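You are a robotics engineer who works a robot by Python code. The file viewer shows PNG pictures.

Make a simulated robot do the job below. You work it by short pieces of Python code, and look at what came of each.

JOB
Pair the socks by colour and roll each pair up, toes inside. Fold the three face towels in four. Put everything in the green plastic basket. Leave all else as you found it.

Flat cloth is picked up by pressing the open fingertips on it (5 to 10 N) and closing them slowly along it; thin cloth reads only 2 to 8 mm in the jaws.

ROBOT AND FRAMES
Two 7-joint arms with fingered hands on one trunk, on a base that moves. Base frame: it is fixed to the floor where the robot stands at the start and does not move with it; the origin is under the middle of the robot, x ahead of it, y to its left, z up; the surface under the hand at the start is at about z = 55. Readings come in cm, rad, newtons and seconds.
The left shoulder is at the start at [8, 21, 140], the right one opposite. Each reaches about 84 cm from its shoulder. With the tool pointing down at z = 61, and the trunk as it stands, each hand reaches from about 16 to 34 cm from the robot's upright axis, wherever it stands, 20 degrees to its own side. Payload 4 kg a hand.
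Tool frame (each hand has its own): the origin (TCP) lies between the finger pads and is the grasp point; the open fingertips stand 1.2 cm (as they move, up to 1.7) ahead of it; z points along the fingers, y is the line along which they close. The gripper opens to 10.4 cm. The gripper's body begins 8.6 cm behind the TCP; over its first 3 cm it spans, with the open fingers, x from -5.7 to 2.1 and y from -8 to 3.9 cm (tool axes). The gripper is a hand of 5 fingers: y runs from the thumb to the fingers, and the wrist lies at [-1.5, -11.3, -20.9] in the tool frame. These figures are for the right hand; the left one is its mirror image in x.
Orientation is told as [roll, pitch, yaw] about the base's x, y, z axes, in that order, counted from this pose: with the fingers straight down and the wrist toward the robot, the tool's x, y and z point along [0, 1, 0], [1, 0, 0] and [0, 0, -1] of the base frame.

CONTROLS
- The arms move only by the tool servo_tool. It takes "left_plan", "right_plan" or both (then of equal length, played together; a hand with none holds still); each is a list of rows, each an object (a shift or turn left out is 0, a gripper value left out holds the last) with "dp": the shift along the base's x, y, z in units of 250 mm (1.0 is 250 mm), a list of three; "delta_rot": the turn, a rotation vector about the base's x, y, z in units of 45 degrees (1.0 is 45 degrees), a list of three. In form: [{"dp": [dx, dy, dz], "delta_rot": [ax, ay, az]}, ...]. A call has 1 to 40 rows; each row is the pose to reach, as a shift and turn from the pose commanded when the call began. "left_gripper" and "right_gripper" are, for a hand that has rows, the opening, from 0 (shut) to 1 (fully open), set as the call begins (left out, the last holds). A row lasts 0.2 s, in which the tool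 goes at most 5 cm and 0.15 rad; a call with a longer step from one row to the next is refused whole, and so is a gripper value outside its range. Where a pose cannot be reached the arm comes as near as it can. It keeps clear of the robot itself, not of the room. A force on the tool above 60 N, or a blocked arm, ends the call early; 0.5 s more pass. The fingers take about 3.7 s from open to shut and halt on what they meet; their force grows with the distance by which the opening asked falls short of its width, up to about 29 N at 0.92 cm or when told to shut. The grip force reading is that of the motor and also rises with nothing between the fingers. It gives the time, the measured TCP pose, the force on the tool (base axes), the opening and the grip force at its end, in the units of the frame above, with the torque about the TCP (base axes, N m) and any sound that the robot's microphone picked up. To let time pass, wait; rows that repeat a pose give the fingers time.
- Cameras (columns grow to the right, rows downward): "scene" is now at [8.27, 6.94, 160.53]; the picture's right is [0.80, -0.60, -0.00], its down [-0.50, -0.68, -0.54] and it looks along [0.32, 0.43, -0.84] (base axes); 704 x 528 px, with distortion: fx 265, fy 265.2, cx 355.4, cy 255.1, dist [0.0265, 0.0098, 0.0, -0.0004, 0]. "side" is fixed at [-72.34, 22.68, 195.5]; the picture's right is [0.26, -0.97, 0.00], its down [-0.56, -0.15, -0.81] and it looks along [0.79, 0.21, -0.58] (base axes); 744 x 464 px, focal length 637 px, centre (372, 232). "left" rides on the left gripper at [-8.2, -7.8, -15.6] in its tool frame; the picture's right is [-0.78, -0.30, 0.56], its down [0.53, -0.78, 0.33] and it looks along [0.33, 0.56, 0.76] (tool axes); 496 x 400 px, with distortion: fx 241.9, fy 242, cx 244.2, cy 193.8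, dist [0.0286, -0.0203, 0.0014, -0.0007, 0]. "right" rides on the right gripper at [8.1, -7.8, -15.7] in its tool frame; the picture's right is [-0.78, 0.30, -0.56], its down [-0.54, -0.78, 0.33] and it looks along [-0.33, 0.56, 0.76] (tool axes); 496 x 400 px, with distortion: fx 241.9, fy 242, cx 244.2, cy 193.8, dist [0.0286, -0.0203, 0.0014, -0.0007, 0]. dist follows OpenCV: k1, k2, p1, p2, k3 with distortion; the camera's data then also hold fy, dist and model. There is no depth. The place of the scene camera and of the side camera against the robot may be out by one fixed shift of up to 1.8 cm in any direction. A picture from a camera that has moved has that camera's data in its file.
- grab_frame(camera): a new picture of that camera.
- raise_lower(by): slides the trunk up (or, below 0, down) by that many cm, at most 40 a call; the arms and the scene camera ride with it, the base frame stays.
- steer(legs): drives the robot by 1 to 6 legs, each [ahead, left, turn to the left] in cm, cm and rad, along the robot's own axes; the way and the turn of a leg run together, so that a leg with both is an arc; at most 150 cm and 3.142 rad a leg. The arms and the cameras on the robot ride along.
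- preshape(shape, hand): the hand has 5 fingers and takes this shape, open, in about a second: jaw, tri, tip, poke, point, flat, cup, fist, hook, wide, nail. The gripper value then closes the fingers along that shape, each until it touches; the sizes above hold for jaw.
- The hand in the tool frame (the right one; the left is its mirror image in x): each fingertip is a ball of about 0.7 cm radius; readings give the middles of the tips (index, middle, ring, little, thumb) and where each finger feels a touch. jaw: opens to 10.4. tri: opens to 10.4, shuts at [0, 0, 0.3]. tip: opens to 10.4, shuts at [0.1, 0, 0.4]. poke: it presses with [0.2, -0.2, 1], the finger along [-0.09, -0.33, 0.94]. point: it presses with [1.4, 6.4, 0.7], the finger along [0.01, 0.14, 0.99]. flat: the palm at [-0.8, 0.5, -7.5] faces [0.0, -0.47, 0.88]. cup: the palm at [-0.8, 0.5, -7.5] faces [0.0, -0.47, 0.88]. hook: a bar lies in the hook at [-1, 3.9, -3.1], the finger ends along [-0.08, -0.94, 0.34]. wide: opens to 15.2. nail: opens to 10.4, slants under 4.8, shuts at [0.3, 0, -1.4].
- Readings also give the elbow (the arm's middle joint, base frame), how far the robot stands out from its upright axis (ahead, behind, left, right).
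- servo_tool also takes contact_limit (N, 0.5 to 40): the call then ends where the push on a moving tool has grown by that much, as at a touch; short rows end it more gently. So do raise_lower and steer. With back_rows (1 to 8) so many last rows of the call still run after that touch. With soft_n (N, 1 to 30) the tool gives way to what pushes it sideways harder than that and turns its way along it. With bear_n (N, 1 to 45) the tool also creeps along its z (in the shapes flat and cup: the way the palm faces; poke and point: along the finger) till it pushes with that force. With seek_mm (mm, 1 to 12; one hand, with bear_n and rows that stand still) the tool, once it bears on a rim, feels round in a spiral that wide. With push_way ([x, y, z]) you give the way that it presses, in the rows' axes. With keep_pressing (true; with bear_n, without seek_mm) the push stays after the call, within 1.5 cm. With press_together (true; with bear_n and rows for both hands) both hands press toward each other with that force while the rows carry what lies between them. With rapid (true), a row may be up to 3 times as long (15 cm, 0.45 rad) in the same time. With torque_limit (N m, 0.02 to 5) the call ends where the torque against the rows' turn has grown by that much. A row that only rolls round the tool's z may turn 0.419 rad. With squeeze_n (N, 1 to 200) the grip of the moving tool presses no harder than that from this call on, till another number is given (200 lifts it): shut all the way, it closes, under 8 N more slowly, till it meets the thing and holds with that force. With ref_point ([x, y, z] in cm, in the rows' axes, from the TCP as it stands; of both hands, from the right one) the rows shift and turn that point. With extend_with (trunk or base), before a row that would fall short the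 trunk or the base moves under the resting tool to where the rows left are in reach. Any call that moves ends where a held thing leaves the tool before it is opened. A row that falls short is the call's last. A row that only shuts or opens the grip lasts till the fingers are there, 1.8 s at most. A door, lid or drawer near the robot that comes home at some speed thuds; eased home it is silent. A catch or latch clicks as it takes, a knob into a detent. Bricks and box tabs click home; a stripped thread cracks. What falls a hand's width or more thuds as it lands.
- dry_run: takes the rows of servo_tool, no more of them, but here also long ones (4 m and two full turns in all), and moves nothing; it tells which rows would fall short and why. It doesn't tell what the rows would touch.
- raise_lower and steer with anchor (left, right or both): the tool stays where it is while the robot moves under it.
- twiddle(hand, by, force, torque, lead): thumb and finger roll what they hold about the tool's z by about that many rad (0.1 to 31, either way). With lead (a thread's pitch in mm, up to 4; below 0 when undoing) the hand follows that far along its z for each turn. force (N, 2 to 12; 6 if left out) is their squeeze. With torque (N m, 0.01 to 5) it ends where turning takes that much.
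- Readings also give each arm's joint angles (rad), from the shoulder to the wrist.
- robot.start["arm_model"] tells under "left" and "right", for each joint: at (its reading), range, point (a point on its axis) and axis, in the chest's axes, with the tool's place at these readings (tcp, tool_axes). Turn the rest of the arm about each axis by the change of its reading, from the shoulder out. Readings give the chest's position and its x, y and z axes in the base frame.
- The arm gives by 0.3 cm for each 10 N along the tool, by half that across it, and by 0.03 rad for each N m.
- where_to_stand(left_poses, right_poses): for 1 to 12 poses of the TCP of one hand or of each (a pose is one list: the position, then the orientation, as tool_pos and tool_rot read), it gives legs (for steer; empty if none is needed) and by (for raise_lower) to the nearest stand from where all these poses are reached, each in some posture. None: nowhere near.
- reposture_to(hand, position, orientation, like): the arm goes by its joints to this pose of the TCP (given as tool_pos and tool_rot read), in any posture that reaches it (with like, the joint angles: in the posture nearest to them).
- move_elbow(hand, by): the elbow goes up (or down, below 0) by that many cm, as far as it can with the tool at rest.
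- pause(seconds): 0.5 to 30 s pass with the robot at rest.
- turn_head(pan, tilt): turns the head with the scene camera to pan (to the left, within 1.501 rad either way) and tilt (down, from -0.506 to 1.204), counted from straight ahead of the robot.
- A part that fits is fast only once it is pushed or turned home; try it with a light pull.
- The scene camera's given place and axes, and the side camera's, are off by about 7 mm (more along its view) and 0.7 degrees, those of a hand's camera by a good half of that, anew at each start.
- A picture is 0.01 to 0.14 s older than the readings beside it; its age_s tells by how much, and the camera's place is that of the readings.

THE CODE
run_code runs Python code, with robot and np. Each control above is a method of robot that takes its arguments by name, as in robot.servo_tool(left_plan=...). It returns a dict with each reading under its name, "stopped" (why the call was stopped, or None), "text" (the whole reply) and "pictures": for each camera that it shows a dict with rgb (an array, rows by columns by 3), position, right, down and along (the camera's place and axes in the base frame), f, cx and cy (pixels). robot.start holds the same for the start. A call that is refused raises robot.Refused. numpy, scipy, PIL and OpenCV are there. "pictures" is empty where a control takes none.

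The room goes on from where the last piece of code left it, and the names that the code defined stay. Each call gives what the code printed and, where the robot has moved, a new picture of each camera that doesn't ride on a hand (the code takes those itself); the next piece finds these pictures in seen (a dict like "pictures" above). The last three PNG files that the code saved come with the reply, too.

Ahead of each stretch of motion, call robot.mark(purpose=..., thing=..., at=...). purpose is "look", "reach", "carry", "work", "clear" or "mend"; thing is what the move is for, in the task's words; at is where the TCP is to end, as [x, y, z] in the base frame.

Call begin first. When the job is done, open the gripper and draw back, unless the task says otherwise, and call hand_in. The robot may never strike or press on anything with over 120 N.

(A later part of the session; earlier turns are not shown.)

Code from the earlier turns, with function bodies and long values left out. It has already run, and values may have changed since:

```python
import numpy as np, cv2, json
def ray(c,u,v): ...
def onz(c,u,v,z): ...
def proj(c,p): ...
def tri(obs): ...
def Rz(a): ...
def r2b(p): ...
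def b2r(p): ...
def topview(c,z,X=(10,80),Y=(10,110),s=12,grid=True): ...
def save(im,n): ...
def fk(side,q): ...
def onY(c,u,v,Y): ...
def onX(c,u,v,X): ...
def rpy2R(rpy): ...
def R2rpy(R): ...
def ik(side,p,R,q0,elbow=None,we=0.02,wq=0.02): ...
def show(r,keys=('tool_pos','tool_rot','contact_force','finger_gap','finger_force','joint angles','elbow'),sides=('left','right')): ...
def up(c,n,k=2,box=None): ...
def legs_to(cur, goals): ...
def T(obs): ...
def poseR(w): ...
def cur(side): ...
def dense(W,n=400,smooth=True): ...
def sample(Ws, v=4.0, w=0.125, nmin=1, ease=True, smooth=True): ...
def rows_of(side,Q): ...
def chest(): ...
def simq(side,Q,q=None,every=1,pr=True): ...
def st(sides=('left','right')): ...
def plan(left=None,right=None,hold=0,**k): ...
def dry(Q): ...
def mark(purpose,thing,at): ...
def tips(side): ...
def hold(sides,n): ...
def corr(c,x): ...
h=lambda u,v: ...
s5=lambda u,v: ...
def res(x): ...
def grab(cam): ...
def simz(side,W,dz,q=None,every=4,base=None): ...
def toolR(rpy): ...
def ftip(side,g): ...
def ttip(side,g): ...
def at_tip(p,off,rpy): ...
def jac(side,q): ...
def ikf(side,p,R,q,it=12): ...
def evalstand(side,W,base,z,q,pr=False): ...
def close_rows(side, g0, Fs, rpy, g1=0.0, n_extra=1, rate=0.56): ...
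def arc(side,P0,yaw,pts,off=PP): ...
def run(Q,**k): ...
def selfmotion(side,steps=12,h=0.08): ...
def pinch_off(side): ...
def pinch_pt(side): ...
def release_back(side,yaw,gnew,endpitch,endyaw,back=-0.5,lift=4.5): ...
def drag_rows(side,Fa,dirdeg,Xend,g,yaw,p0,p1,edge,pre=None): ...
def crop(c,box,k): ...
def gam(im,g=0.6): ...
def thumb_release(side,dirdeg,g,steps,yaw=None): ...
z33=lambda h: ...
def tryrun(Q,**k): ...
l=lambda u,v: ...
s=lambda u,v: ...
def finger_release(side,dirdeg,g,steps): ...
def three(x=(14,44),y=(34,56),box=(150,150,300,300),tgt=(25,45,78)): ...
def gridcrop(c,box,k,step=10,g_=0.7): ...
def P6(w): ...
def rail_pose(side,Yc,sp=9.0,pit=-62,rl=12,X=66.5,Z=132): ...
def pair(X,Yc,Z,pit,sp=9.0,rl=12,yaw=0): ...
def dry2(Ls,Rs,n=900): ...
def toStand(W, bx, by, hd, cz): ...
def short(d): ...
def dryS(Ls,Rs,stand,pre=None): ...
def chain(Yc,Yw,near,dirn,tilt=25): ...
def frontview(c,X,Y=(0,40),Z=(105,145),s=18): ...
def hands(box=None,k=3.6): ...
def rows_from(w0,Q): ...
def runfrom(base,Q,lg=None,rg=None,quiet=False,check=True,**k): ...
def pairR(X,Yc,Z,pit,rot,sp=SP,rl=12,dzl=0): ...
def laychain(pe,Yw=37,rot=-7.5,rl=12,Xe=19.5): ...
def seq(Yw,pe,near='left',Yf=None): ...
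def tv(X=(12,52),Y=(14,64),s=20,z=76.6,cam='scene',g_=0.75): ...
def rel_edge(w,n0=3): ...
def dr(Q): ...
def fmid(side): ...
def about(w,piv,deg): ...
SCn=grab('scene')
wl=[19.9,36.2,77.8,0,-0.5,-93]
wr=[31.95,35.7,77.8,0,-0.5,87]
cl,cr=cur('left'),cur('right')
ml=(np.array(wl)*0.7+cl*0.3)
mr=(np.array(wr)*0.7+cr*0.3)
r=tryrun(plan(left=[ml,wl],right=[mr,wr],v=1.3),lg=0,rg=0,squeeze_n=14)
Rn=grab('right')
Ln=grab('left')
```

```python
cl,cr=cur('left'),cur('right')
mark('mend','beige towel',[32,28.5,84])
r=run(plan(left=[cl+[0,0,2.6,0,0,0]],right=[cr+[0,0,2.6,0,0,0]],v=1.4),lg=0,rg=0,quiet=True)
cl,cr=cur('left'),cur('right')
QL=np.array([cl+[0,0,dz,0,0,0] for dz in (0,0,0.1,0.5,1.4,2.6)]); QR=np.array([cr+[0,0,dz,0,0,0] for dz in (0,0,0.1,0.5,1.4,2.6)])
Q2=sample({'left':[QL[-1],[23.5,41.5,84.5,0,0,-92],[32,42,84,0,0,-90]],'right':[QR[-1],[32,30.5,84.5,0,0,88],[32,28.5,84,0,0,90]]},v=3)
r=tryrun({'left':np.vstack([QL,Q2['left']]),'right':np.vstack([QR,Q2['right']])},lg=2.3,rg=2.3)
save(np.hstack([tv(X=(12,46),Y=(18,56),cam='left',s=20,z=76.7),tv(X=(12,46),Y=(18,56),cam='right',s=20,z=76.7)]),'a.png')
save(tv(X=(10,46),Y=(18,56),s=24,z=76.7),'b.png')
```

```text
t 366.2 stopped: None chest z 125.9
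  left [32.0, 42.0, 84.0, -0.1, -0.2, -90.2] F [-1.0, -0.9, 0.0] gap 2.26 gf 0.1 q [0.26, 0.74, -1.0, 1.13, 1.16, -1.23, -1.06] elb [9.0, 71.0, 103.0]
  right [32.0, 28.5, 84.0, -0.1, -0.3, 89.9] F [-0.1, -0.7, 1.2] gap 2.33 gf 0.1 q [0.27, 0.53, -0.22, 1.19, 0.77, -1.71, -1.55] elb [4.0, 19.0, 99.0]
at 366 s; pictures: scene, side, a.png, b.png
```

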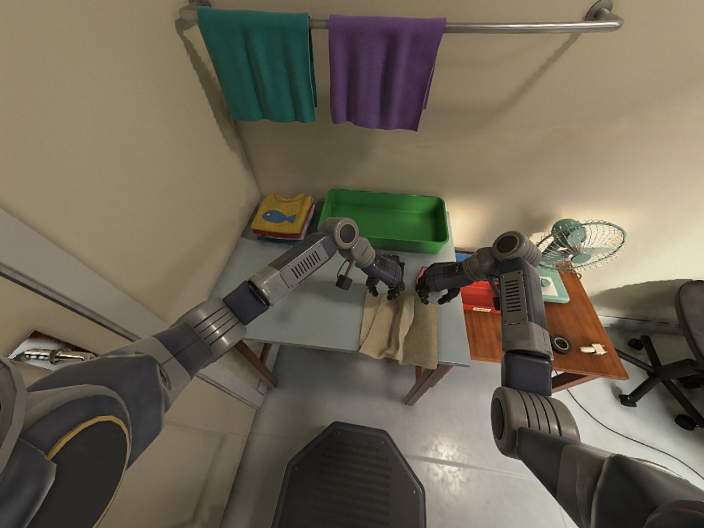

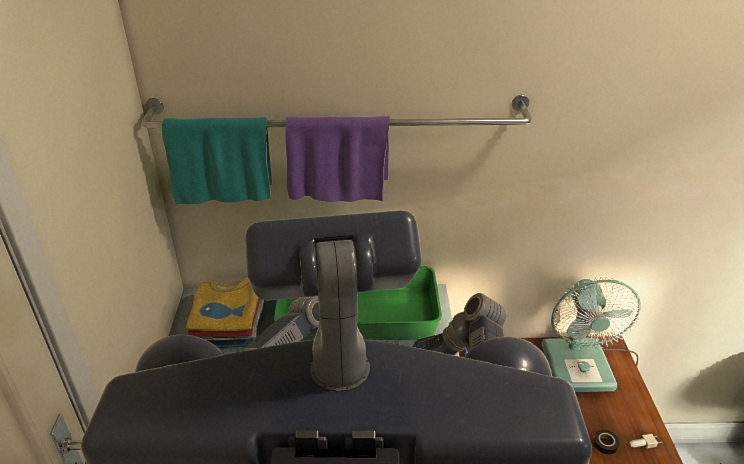

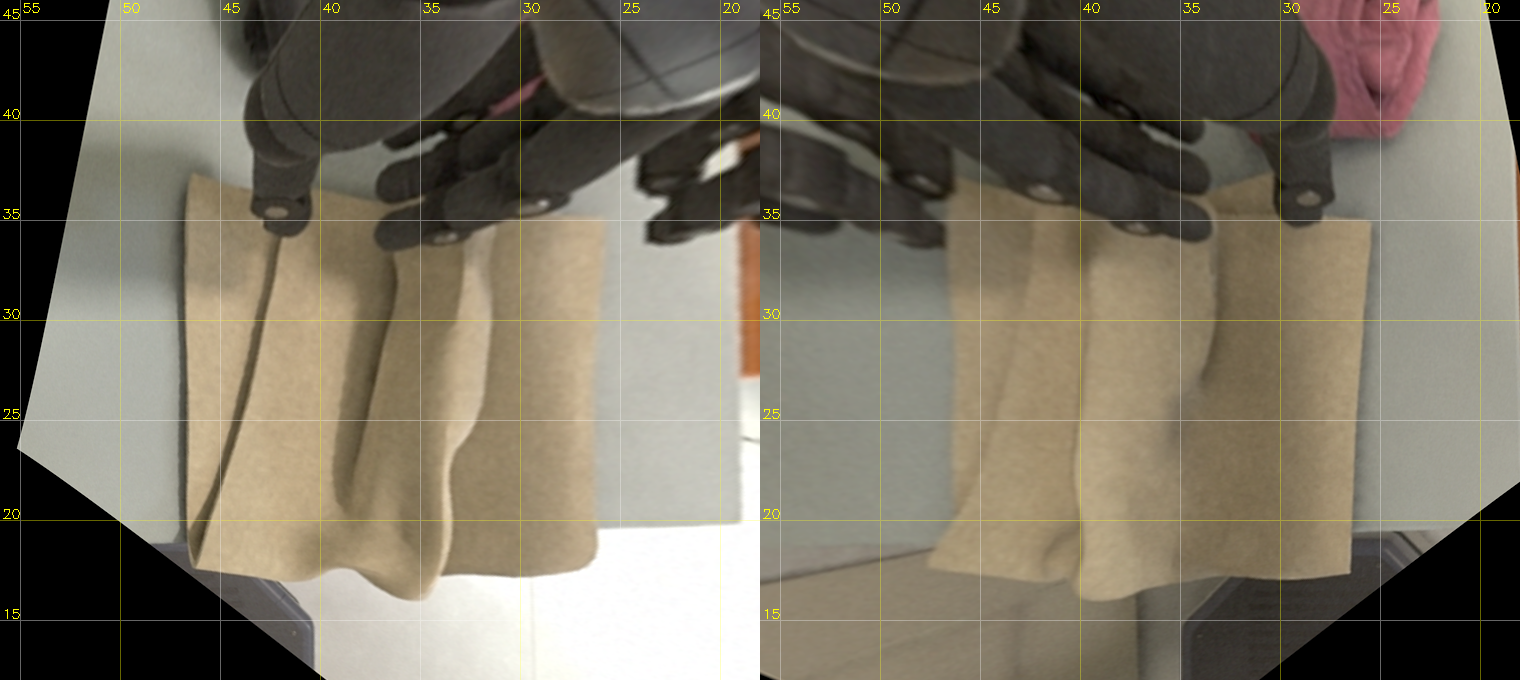

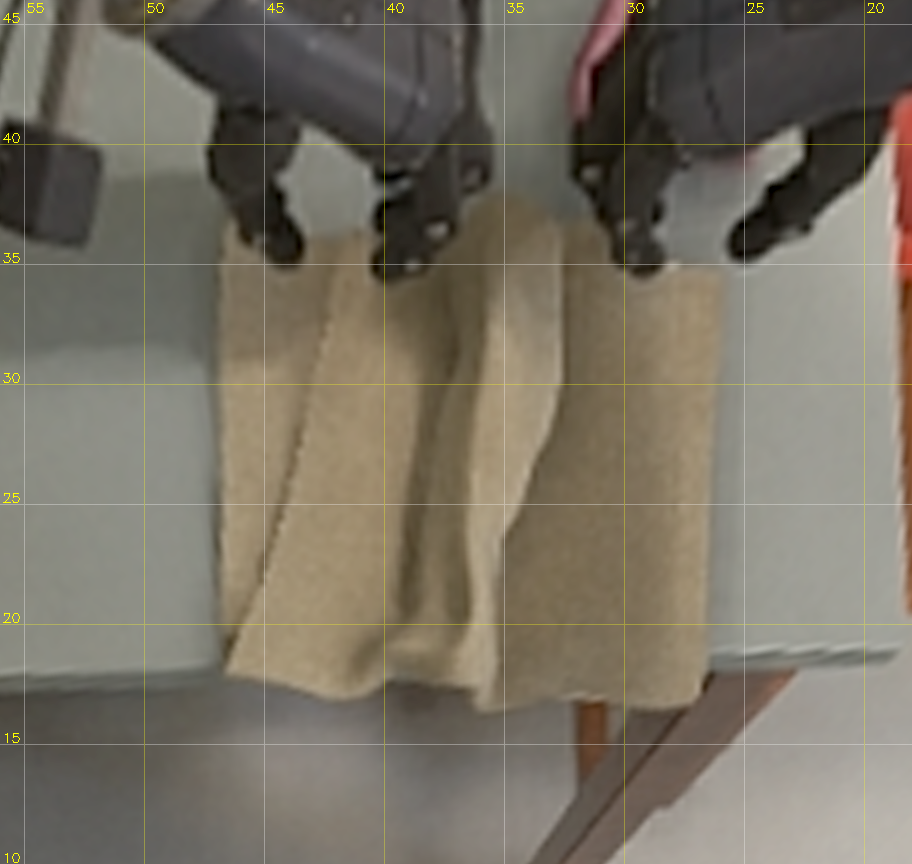

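```python
wl=np.array([28.0,42.2,77.72,0,1.5,-90]); wr=np.array([28.0,29.7,77.72,0,1.5,90])
mark('mend','beige towel',wr+[0,-3.2,0,0,0,0])
Q=plan(left=[wl+[0.5,0,2.5,0,0,0],wl],right=[wr+[0.5,0,2.5,0,0,0],wr],v=1.8)
fs=[0,0.12,0.35,0.6,0.82,0.95,1]
QL=np.array([wl+np.array([0,4.0,0,0,0,5])*f for f in fs]); QR=np.array([wr+np.array([0,-3.3,0,0,0,-5])*f for f in fs])
r=tryrun({'left':np.vstack([Q['left'],QL]),'right':np.vstack([Q['right'],QR])},lg=2.3,rg=2.3)
save(np.hstack([tv(X=(12,46),Y=(18,56),cam='left',s=20,z=76.7),tv(X=(12,46),Y=(18,56),cam='right',s=20,z=76.7)]),'a.png')
save(tv(X=(10,46),Y=(18,56),s=24,z=76.7),'b.png')
```

```text
t 369.2 stopped: None chest z 125.9
  left [28.0, 46.1, 77.8, 0.3, 1.0, -85.1] F [-0.2, -4.4, 3.8] gap 2.36 gf 0.0 q [0.46, 0.5, -1.05, 1.24, 0.98, -1.18, -1.11] elb [2.0, 72.0, 99.0]
  right [27.9, 26.4, 77.8, -0.2, 1.3, 85.5] F [-0.5, 2.6, 2.2] gap 2.36 gf 0.1 q [0.34, 0.35, -0.2, 1.24, 0.69, -1.61, -1.63] elb [-1.0, 20.0, 97.0]
at 369 s; pictures: scene, side, a.png, b.png
```

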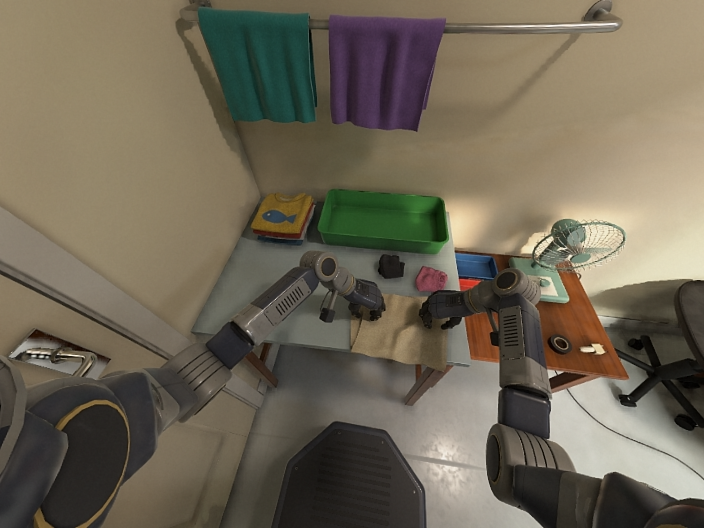

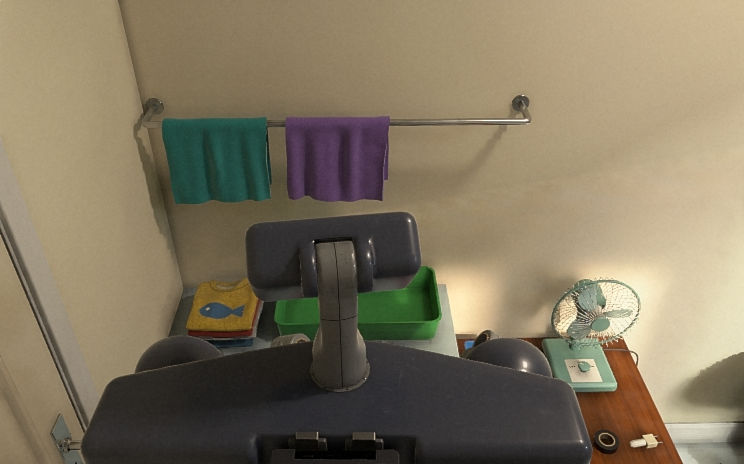

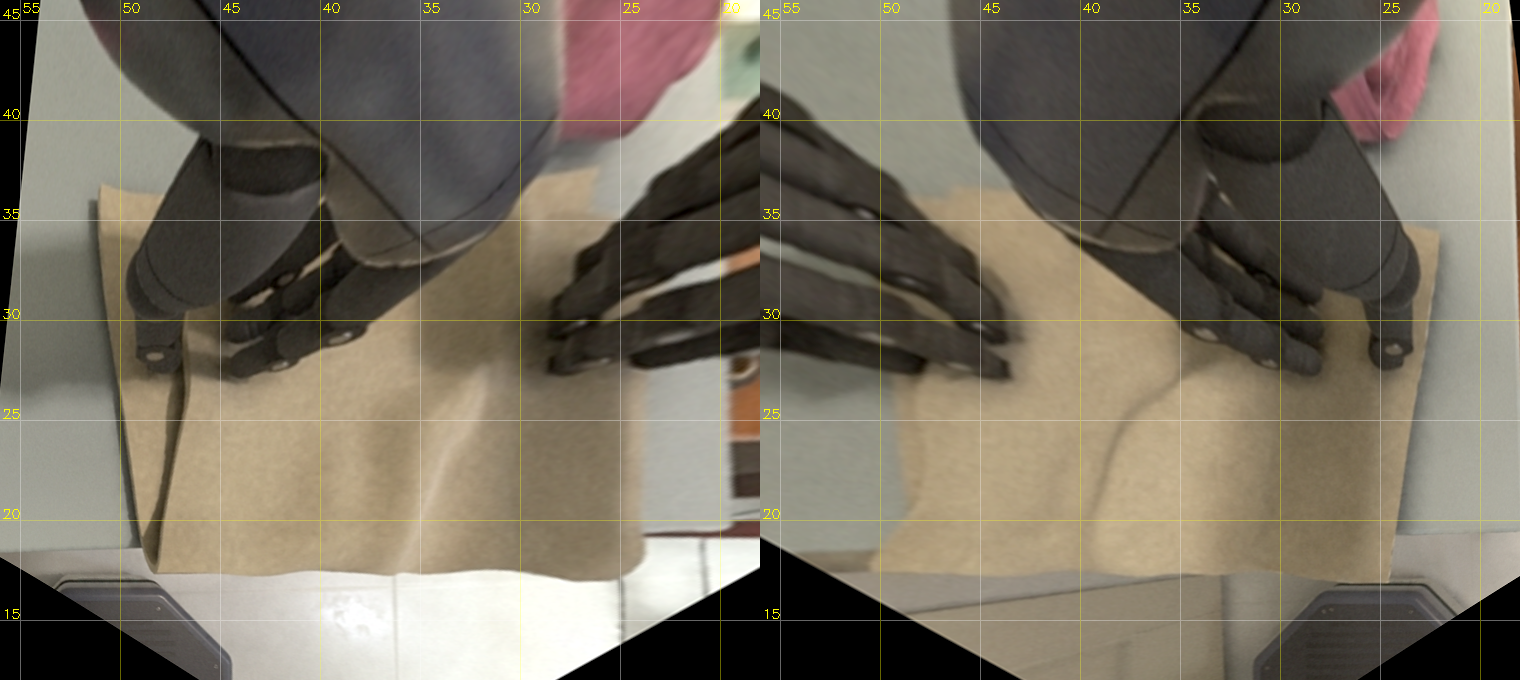

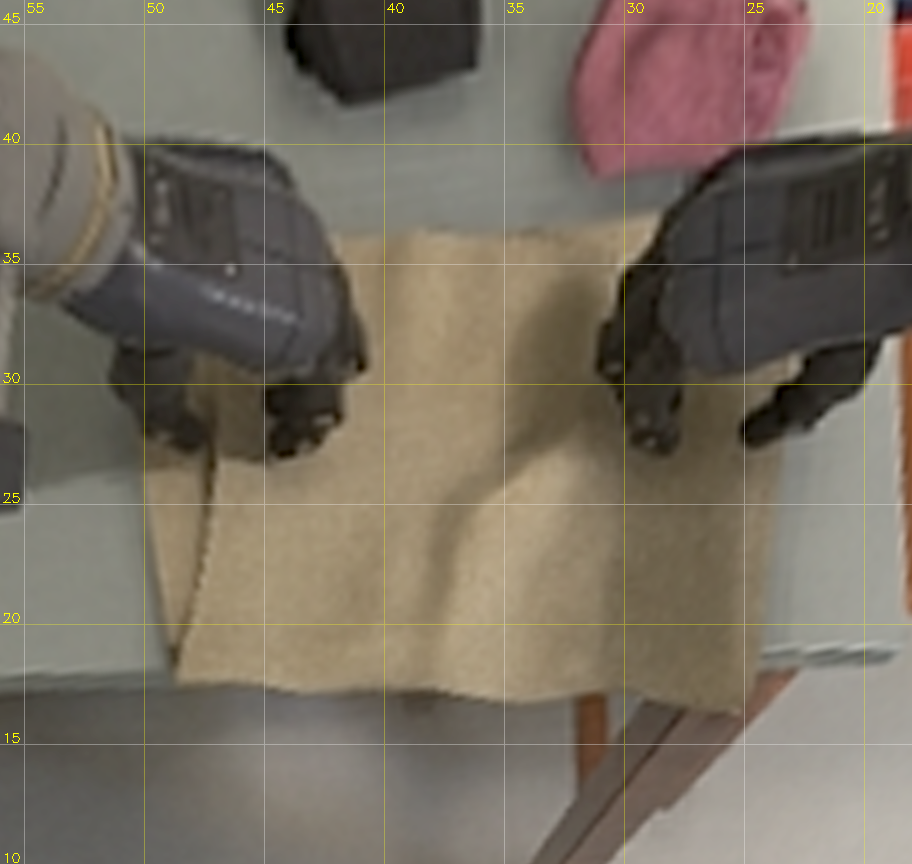

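```python
cl,cr=cur('left'),cur('right')
wl=np.array([33.9,43.7,77.72,0,-1,-94]); wr=np.array([32.4,24.9,77.58,0,-5,83])
mark('mend','beige towel',wr)
Q=plan(left=[cl+[0.3,0,1.2,0,0,0],(cl+wl)/2+[0,0,2,0,0,0],wl+[-0.3,0,1.2,0,0,0],wl],right=[cr+[0.3,0,1.2,0,0,0],(cr+wr)/2+[0,0,2,0,0,0],wr+[-0.3,0,1.2,0,0,0],wr],v=1.8)
r=tryrun(Q,lg=2.3,rg=2.3)
for s_ in ('left','right'): print(s_,b2r(tips(s_)).round(2).tolist())
save(hands(),'a.png')
```

```text
t 371.1 stopped: None chest z 125.93
  left [33.9, 43.8, 77.8, 0.1, -0.8, -93.6] F [-1.2, -0.5, 4.3] gap 2.4 gf 0.1 q [0.18, 0.75, -0.95, 0.82, 1.26, -1.15, -1.37] elb [10.0, 70.0, 103.0]
  right [32.4, 24.8, 77.6, 0.1, -4.8, 83.0] F [-0.4, -0.2, 3.1] gap 2.31 gf 0.1 q [0.35, 0.51, -0.15, 0.96, 0.8, -1.56, -1.72] elb [3.0, 18.0, 99.0]
left [[33.2, 42.1, 77.47], [34.94, 41.78, 77.49], [36.66, 41.74, 77.87], [38.14, 41.54, 79.05], [34.06, 45.74, 77.5]]
right [[32.07, 26.74, 77.41], [33.69, 26.52, 77.29], [35.42, 26.35, 77.79], [36.92, 26.29, 78.97], [32.14, 22.96, 77.15]]
at 371 s; pictures: scene, side, a.png
```

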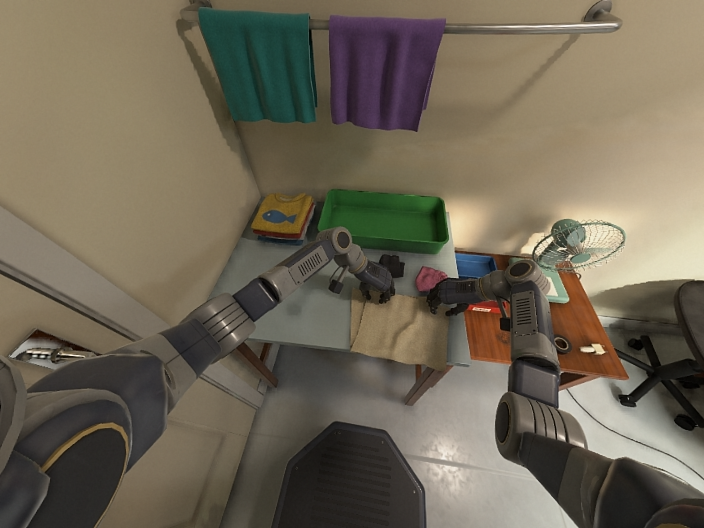

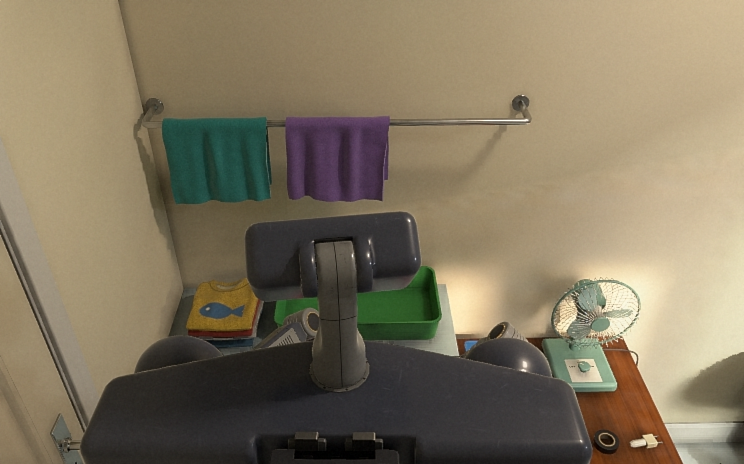

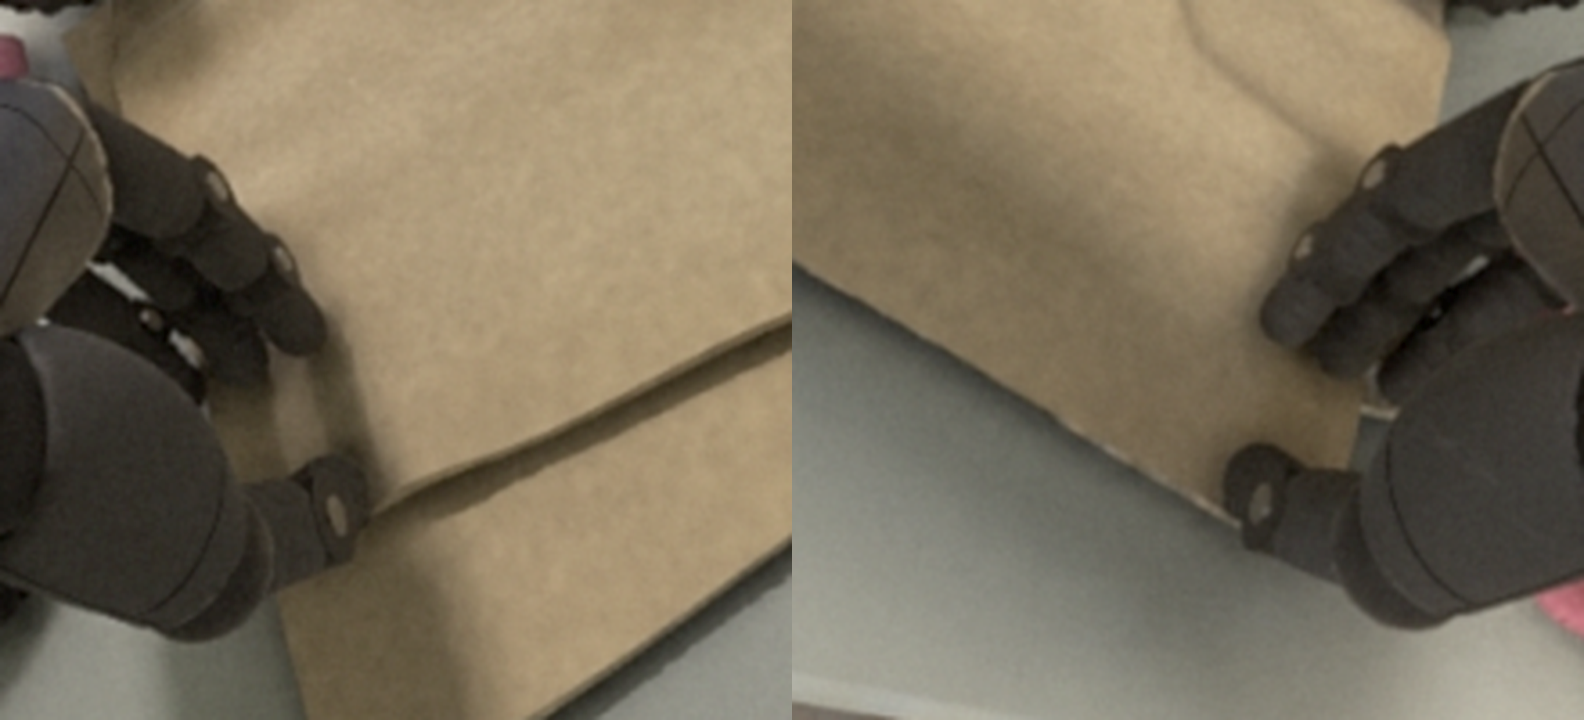

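```python
r=run(hold(['left','right'],6),lg=0,rg=0,bear_n=6,squeeze_n=14)
for s_ in ('left','right'): print(s_,np.array(r[s_+'_fingertips']).round(2).tolist())
save(hands(),'a.png')
```

```text
t 374.2 stopped: None chest z 125.93
  left [34.1, 43.8, 77.7, 0.3, -0.9, -93.6] F [1.2, -2.7, 6.0] gap 0.0 gf 14.1 q [0.18, 0.76, -0.95, 0.81, 1.27, -1.15, -1.38] elb [10.0, 70.0, 103.0]
  right [32.5, 24.9, 77.5, 0.0, -5.0, 82.9] F [0.2, 0.0, 7.0] gap 0.0 gf 14.1 q [0.35, 0.51, -0.15, 0.96, 0.8, -1.56, -1.72] elb [3.0, 18.0, 99.0]
left [[-0.65, 0.21, 0.43], [1.12, 0.46, 0.28], [2.7, -0.04, 0.0], [4.32, 0.27, -1.14], [0.2, -0.3, 0.09]]
right [[0.67, 0.73, 0.41], [-0.96, 0.13, 0.41], [-2.68, -0.04, 0.06], [-4.25, 0.2, -1.17], [-0.03, 0.27, 0.07]]
at 374 s; pictures: scene, side, a.png
```

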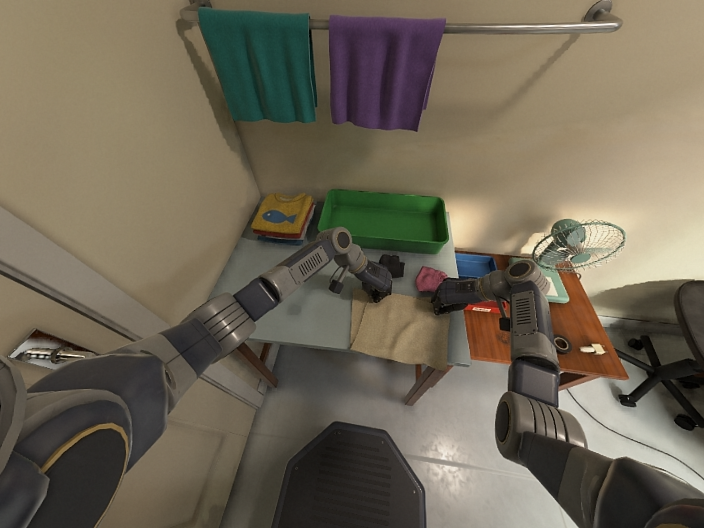

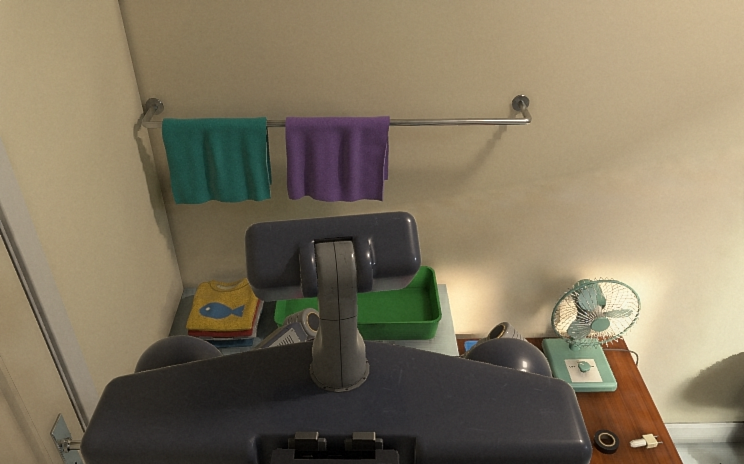

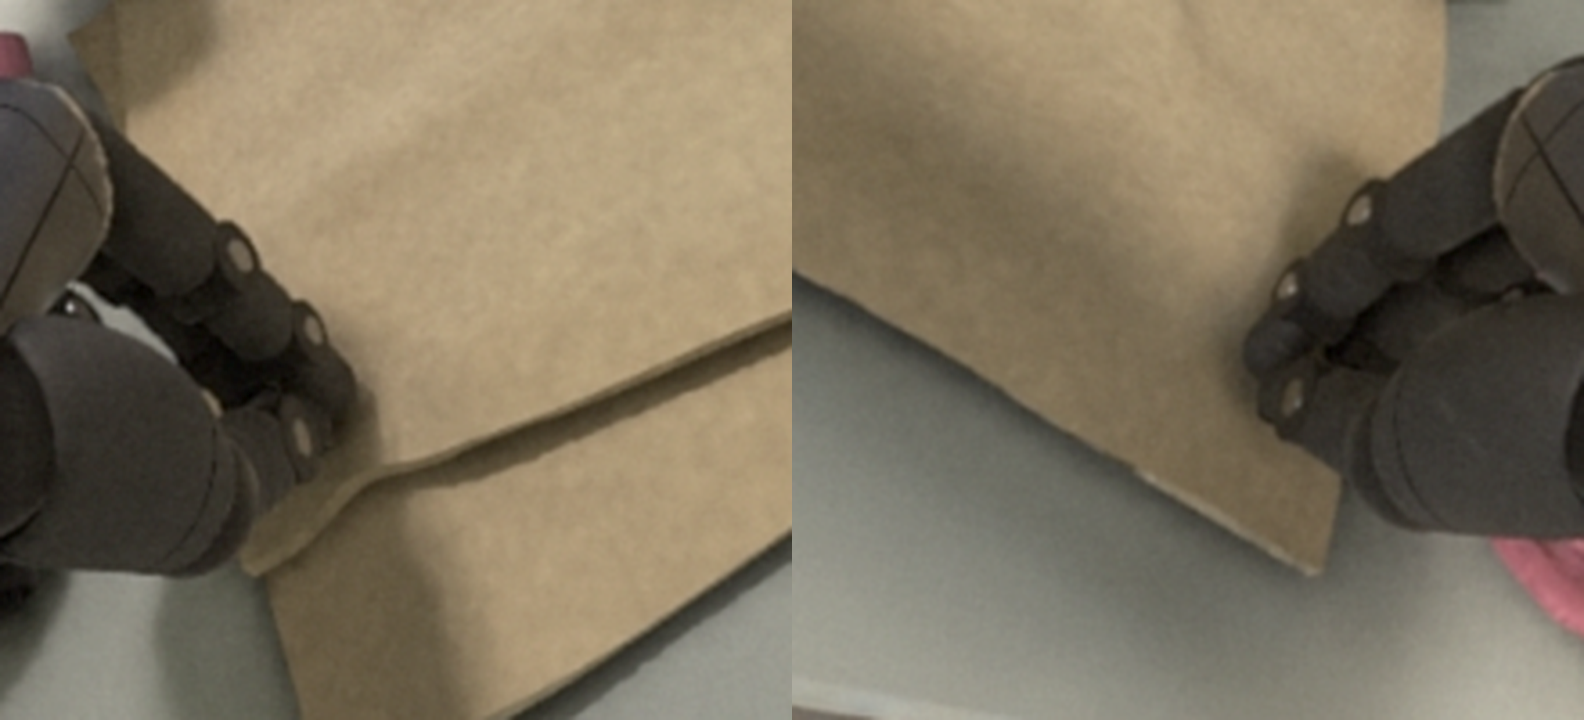

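```python
cl,cr=cur('left'),cur('right')
gl=2.7
wl=np.array(at_tip([34.4,44.15,77.33],ftip('left',gl),[0,-6,-94])); wr=np.array([30.9,23.9,77.3,0,-1,-8]); print(wl)
mark('mend','beige towel',wr)
Q=plan(left=[cl+[0,0,1.4,0,0,0],(cl+wl)/2+[0,0,2.4,0,0,0],wl+[0,0,1.6,0,0,0],wl],right=[cr+[0,0,1.4,0,0,-8],(cr+wr)/2+[0,0,2.6,0,0,0],wr+[0,0,1.6,0,0,6],wr],v=1.5,w=0.14)
print(len(Q['left']))
r=tryrun(Q,lg=gl,rg=4.4)
for s_ in ('left','right'): print(s_,b2r(tips(s_)).round(2).tolist())
save(hands(),'a.png')
Rn=grab('right'); pc=proj(Rn,r2b([34,45,77]))[0]; print(pc)
save(gam(crop(Rn,(0,0,496,400),2),0.7),'b.png')
```

```text
[ 34.24601063  46.2485255   77.53341585   0.          -6.
 -94.        ]
14
t 377.5 stopped: None chest z 125.95
  left [34.1, 46.4, 77.7, -0.1, -5.9, -94.3] F [-0.1, 0.4, 8.9] gap 2.75 gf 0.0 q [0.24, 0.73, -0.89, 0.77, 1.34, -1.21, -1.53] elb [9.0, 71.0, 103.0]
  right [30.9, 23.9, 77.4, 0.2, -1.1, -8.0] F [-0.8, -0.6, 8.4] gap 4.51 gf 0.0 q [0.13, 0.0, -0.16, 1.57, -0.13, -0.92, 0.22] elb [-11.0, 23.0, 96.0]
left [[33.3, 44.4, 77.58], [35.02, 44.09, 77.48], [36.65, 44.08, 77.91], [38.15, 43.99, 79.15], [34.26, 48.5, 77.16]]
right [[33.85, 24.03, 77.06], [33.64, 22.39, 77.15], [33.42, 20.73, 77.49], [33.41, 19.2, 78.64], [27.99, 24.29, 76.98]]
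[-78.58849536  43.79330233]
at 377 s; pictures: scene, side, a.png, b.png
```

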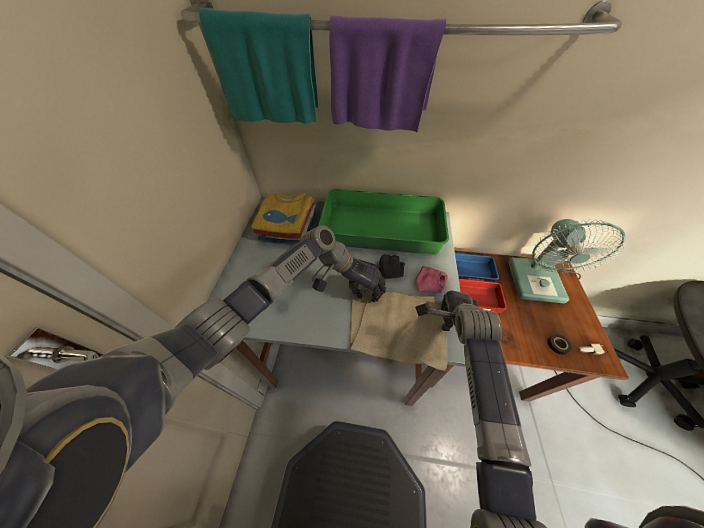

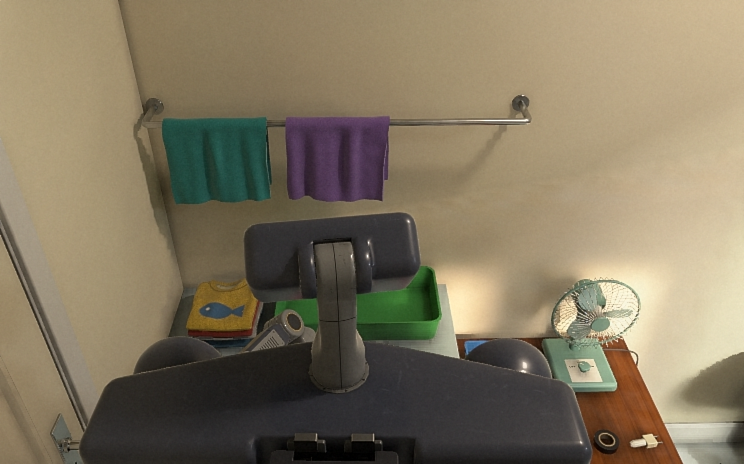

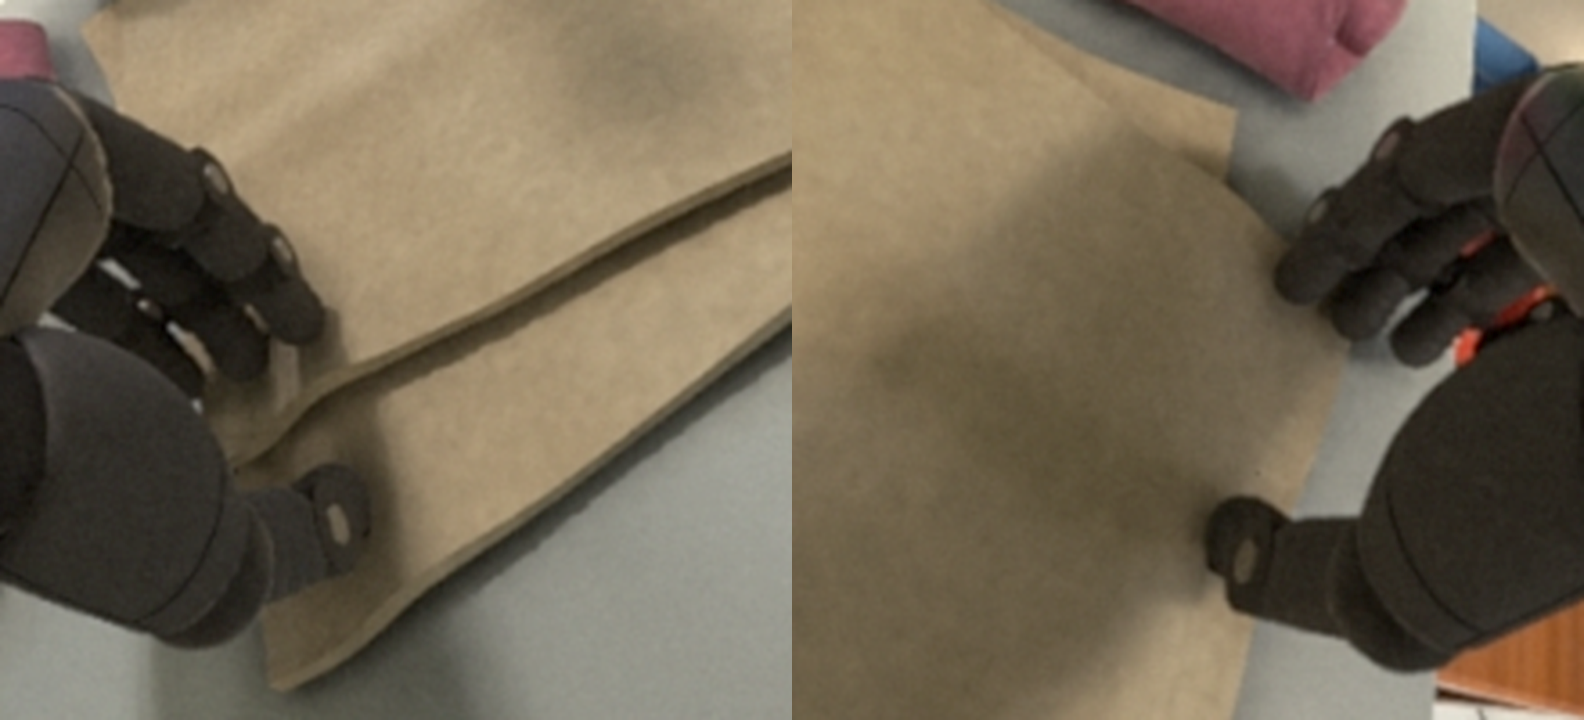

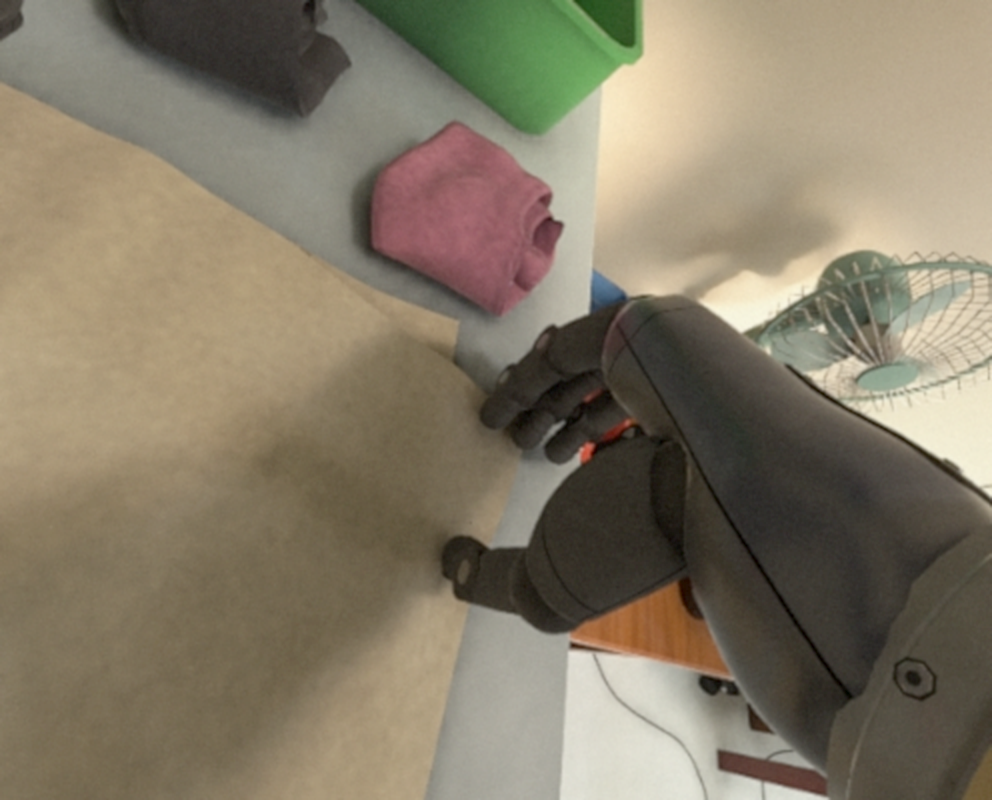

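```python
cl,cr=cur('left'),cur('right'); F0=cl[:3]+toolR(cl[3:])@ftip('left',2.75)
QL=[]
for i in range(1,10):
    g_=max(0.3,2.75-0.56*i); QL.append(at_tip(F0,ftip('left',g_),[0,np.interp(g_,[0.3,2.75],[-11,-6]),cl[5]]))
Q={'left':np.array(QL),'right':np.array([cr]*9)}
r=run(Q,lg=0,rg=0,bear_n=6,squeeze_n=14)
for s_ in ('left','right'): print(s_,np.array(r[s_+'_fingertips']).round(2).tolist())
save(hands(),'a.png')
```

```text
t 379.8 stopped: None chest z 125.92
  left [34.2, 45.1, 77.8, 0.0, -10.9, -94.1] F [0.7, -1.6, 5.9] gap 0.0 gf 14.1 q [0.22, 0.72, -0.84, 0.74, 1.41, -1.21, -1.61] elb [9.0, 71.0, 102.0]
  right [30.9, 23.9, 77.5, 0.1, -0.9, -8.2] F [0.5, -2.0, 5.7] gap 0.0 gf 14.6 q [0.12, 0.0, -0.17, 1.58, -0.14, -0.93, 0.23] elb [-11.0, 23.0, 96.0]
left [[-0.88, 0.25, 0.43], [0.95, 0.46, 0.4], [2.7, -0.02, 0.05], [4.25, 0.1, -1.24], [-0.09, -1.28, 0.4]]
right [[0.7, 0.37, 0.42], [-1.1, 0.4, 0.4], [-2.79, -0.05, 0.03], [-4.33, 0.19, -1.24], [-0.09, -1.13, 0.25]]
at 380 s; pictures: scene, side, a.png
```

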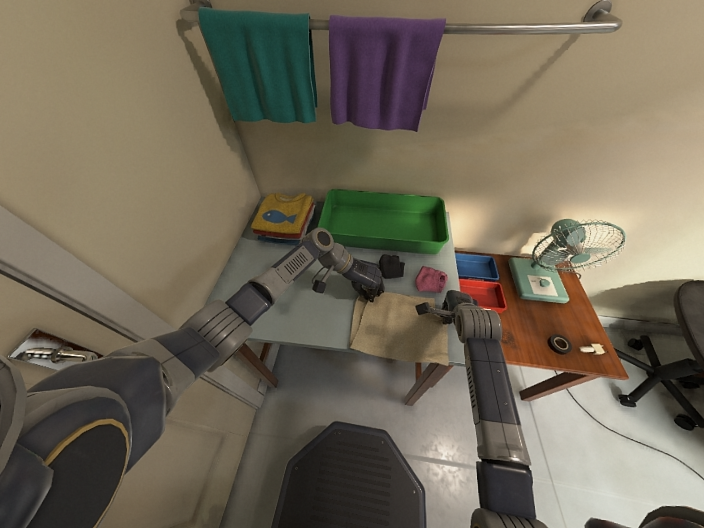

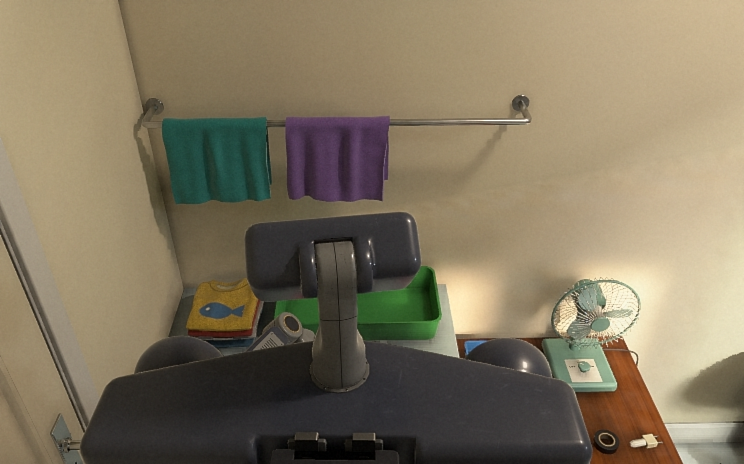

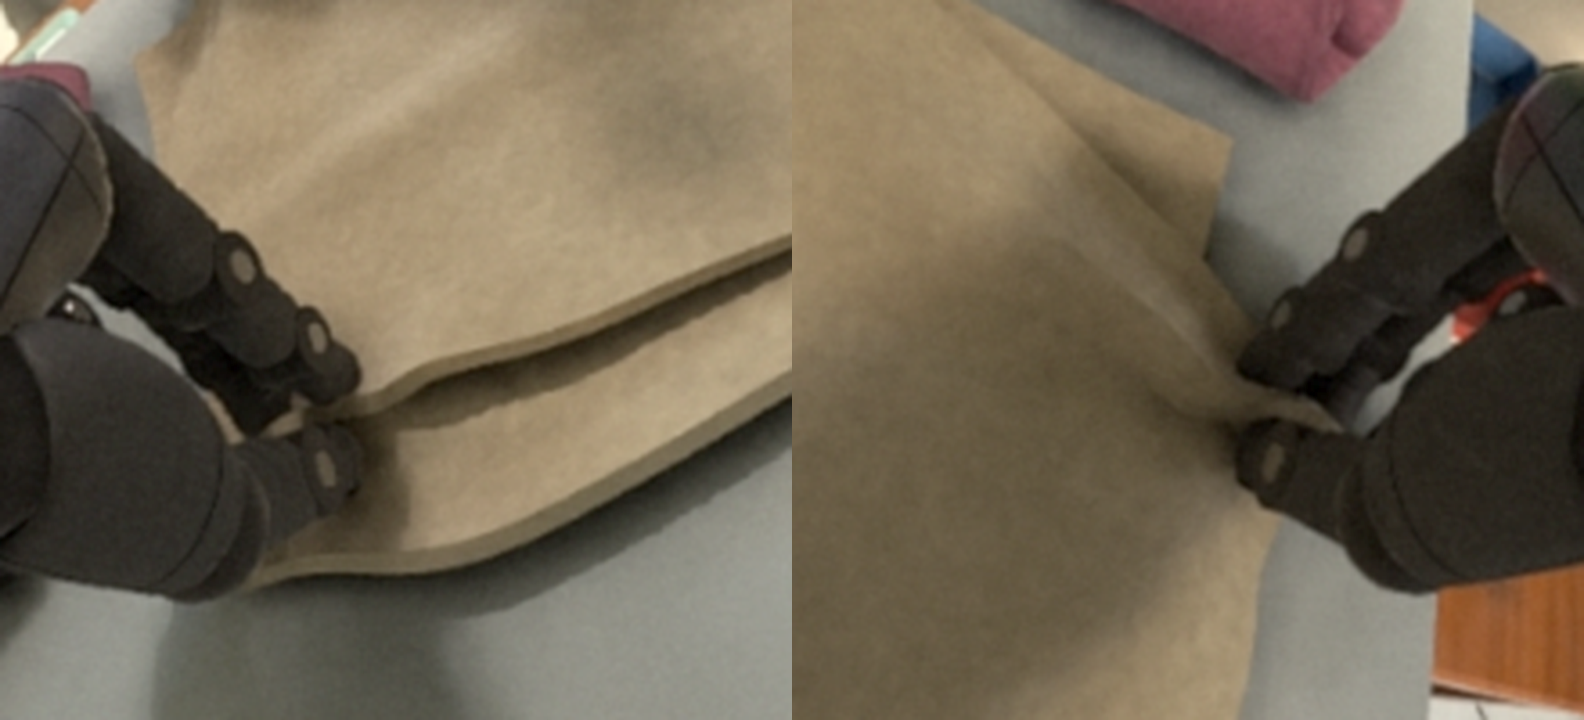

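```python
cl,cr=cur('left'),cur('right')
mark('mend','beige towel',cr+[-1,0,5,0,0,0])
r=tryrun(plan(left=[cl+[-1.2,0.3,5,0,3,0]],right=[cr+[-1,0,5,0,-5,0]],v=1.5),lg=0,rg=0,squeeze_n=14)
for s_ in ('left','right'): print(s_,np.array(r[s_+'_fingertips']).round(2).tolist())
Rn=grab('right'); Ln=grab('left')
save(np.hstack([gam(crop(Ln,(0,0,496,400),1.7),0.7),gam(crop(Rn,(0,0,496,400),1.7),0.7)]),'a.png')
save(tv(X=(10,46),Y=(18,56),s=24,z=76.7),'b.png')
```

```text
t 381.4 stopped: None chest z 125.92
  left [32.8, 45.5, 82.3, -0.4, -8.0, -94.6] F [-0.1, -1.3, -2.6] gap 0.0 gf 14.3 q [0.31, 0.7, -0.88, 0.99, 1.3, -1.3, -1.39] elb [8.0, 72.0, 102.0]
  right [29.8, 23.9, 82.2, -0.0, -5.6, -8.4] F [0.3, 0.5, -1.0] gap 0.0 gf 14.3 q [0.12, -0.07, -0.17, 1.77, -0.17, -0.97, 0.23] elb [-13.0, 23.0, 96.0]
left [[-0.85, 0.09, 0.44], [1.12, 0.39, 0.52], [2.7, -0.02, 0.05], [4.25, 0.1, -1.24], [0.0, -1.13, 0.44]]
right [[0.27, 0.44, 0.46], [-1.11, 0.37, 0.42], [-2.79, -0.05, 0.03], [-4.25, 0.2, -1.27], [-0.27, -1.21, 0.24]]
at 381 s; pictures: scene, side, a.png, b.png
```

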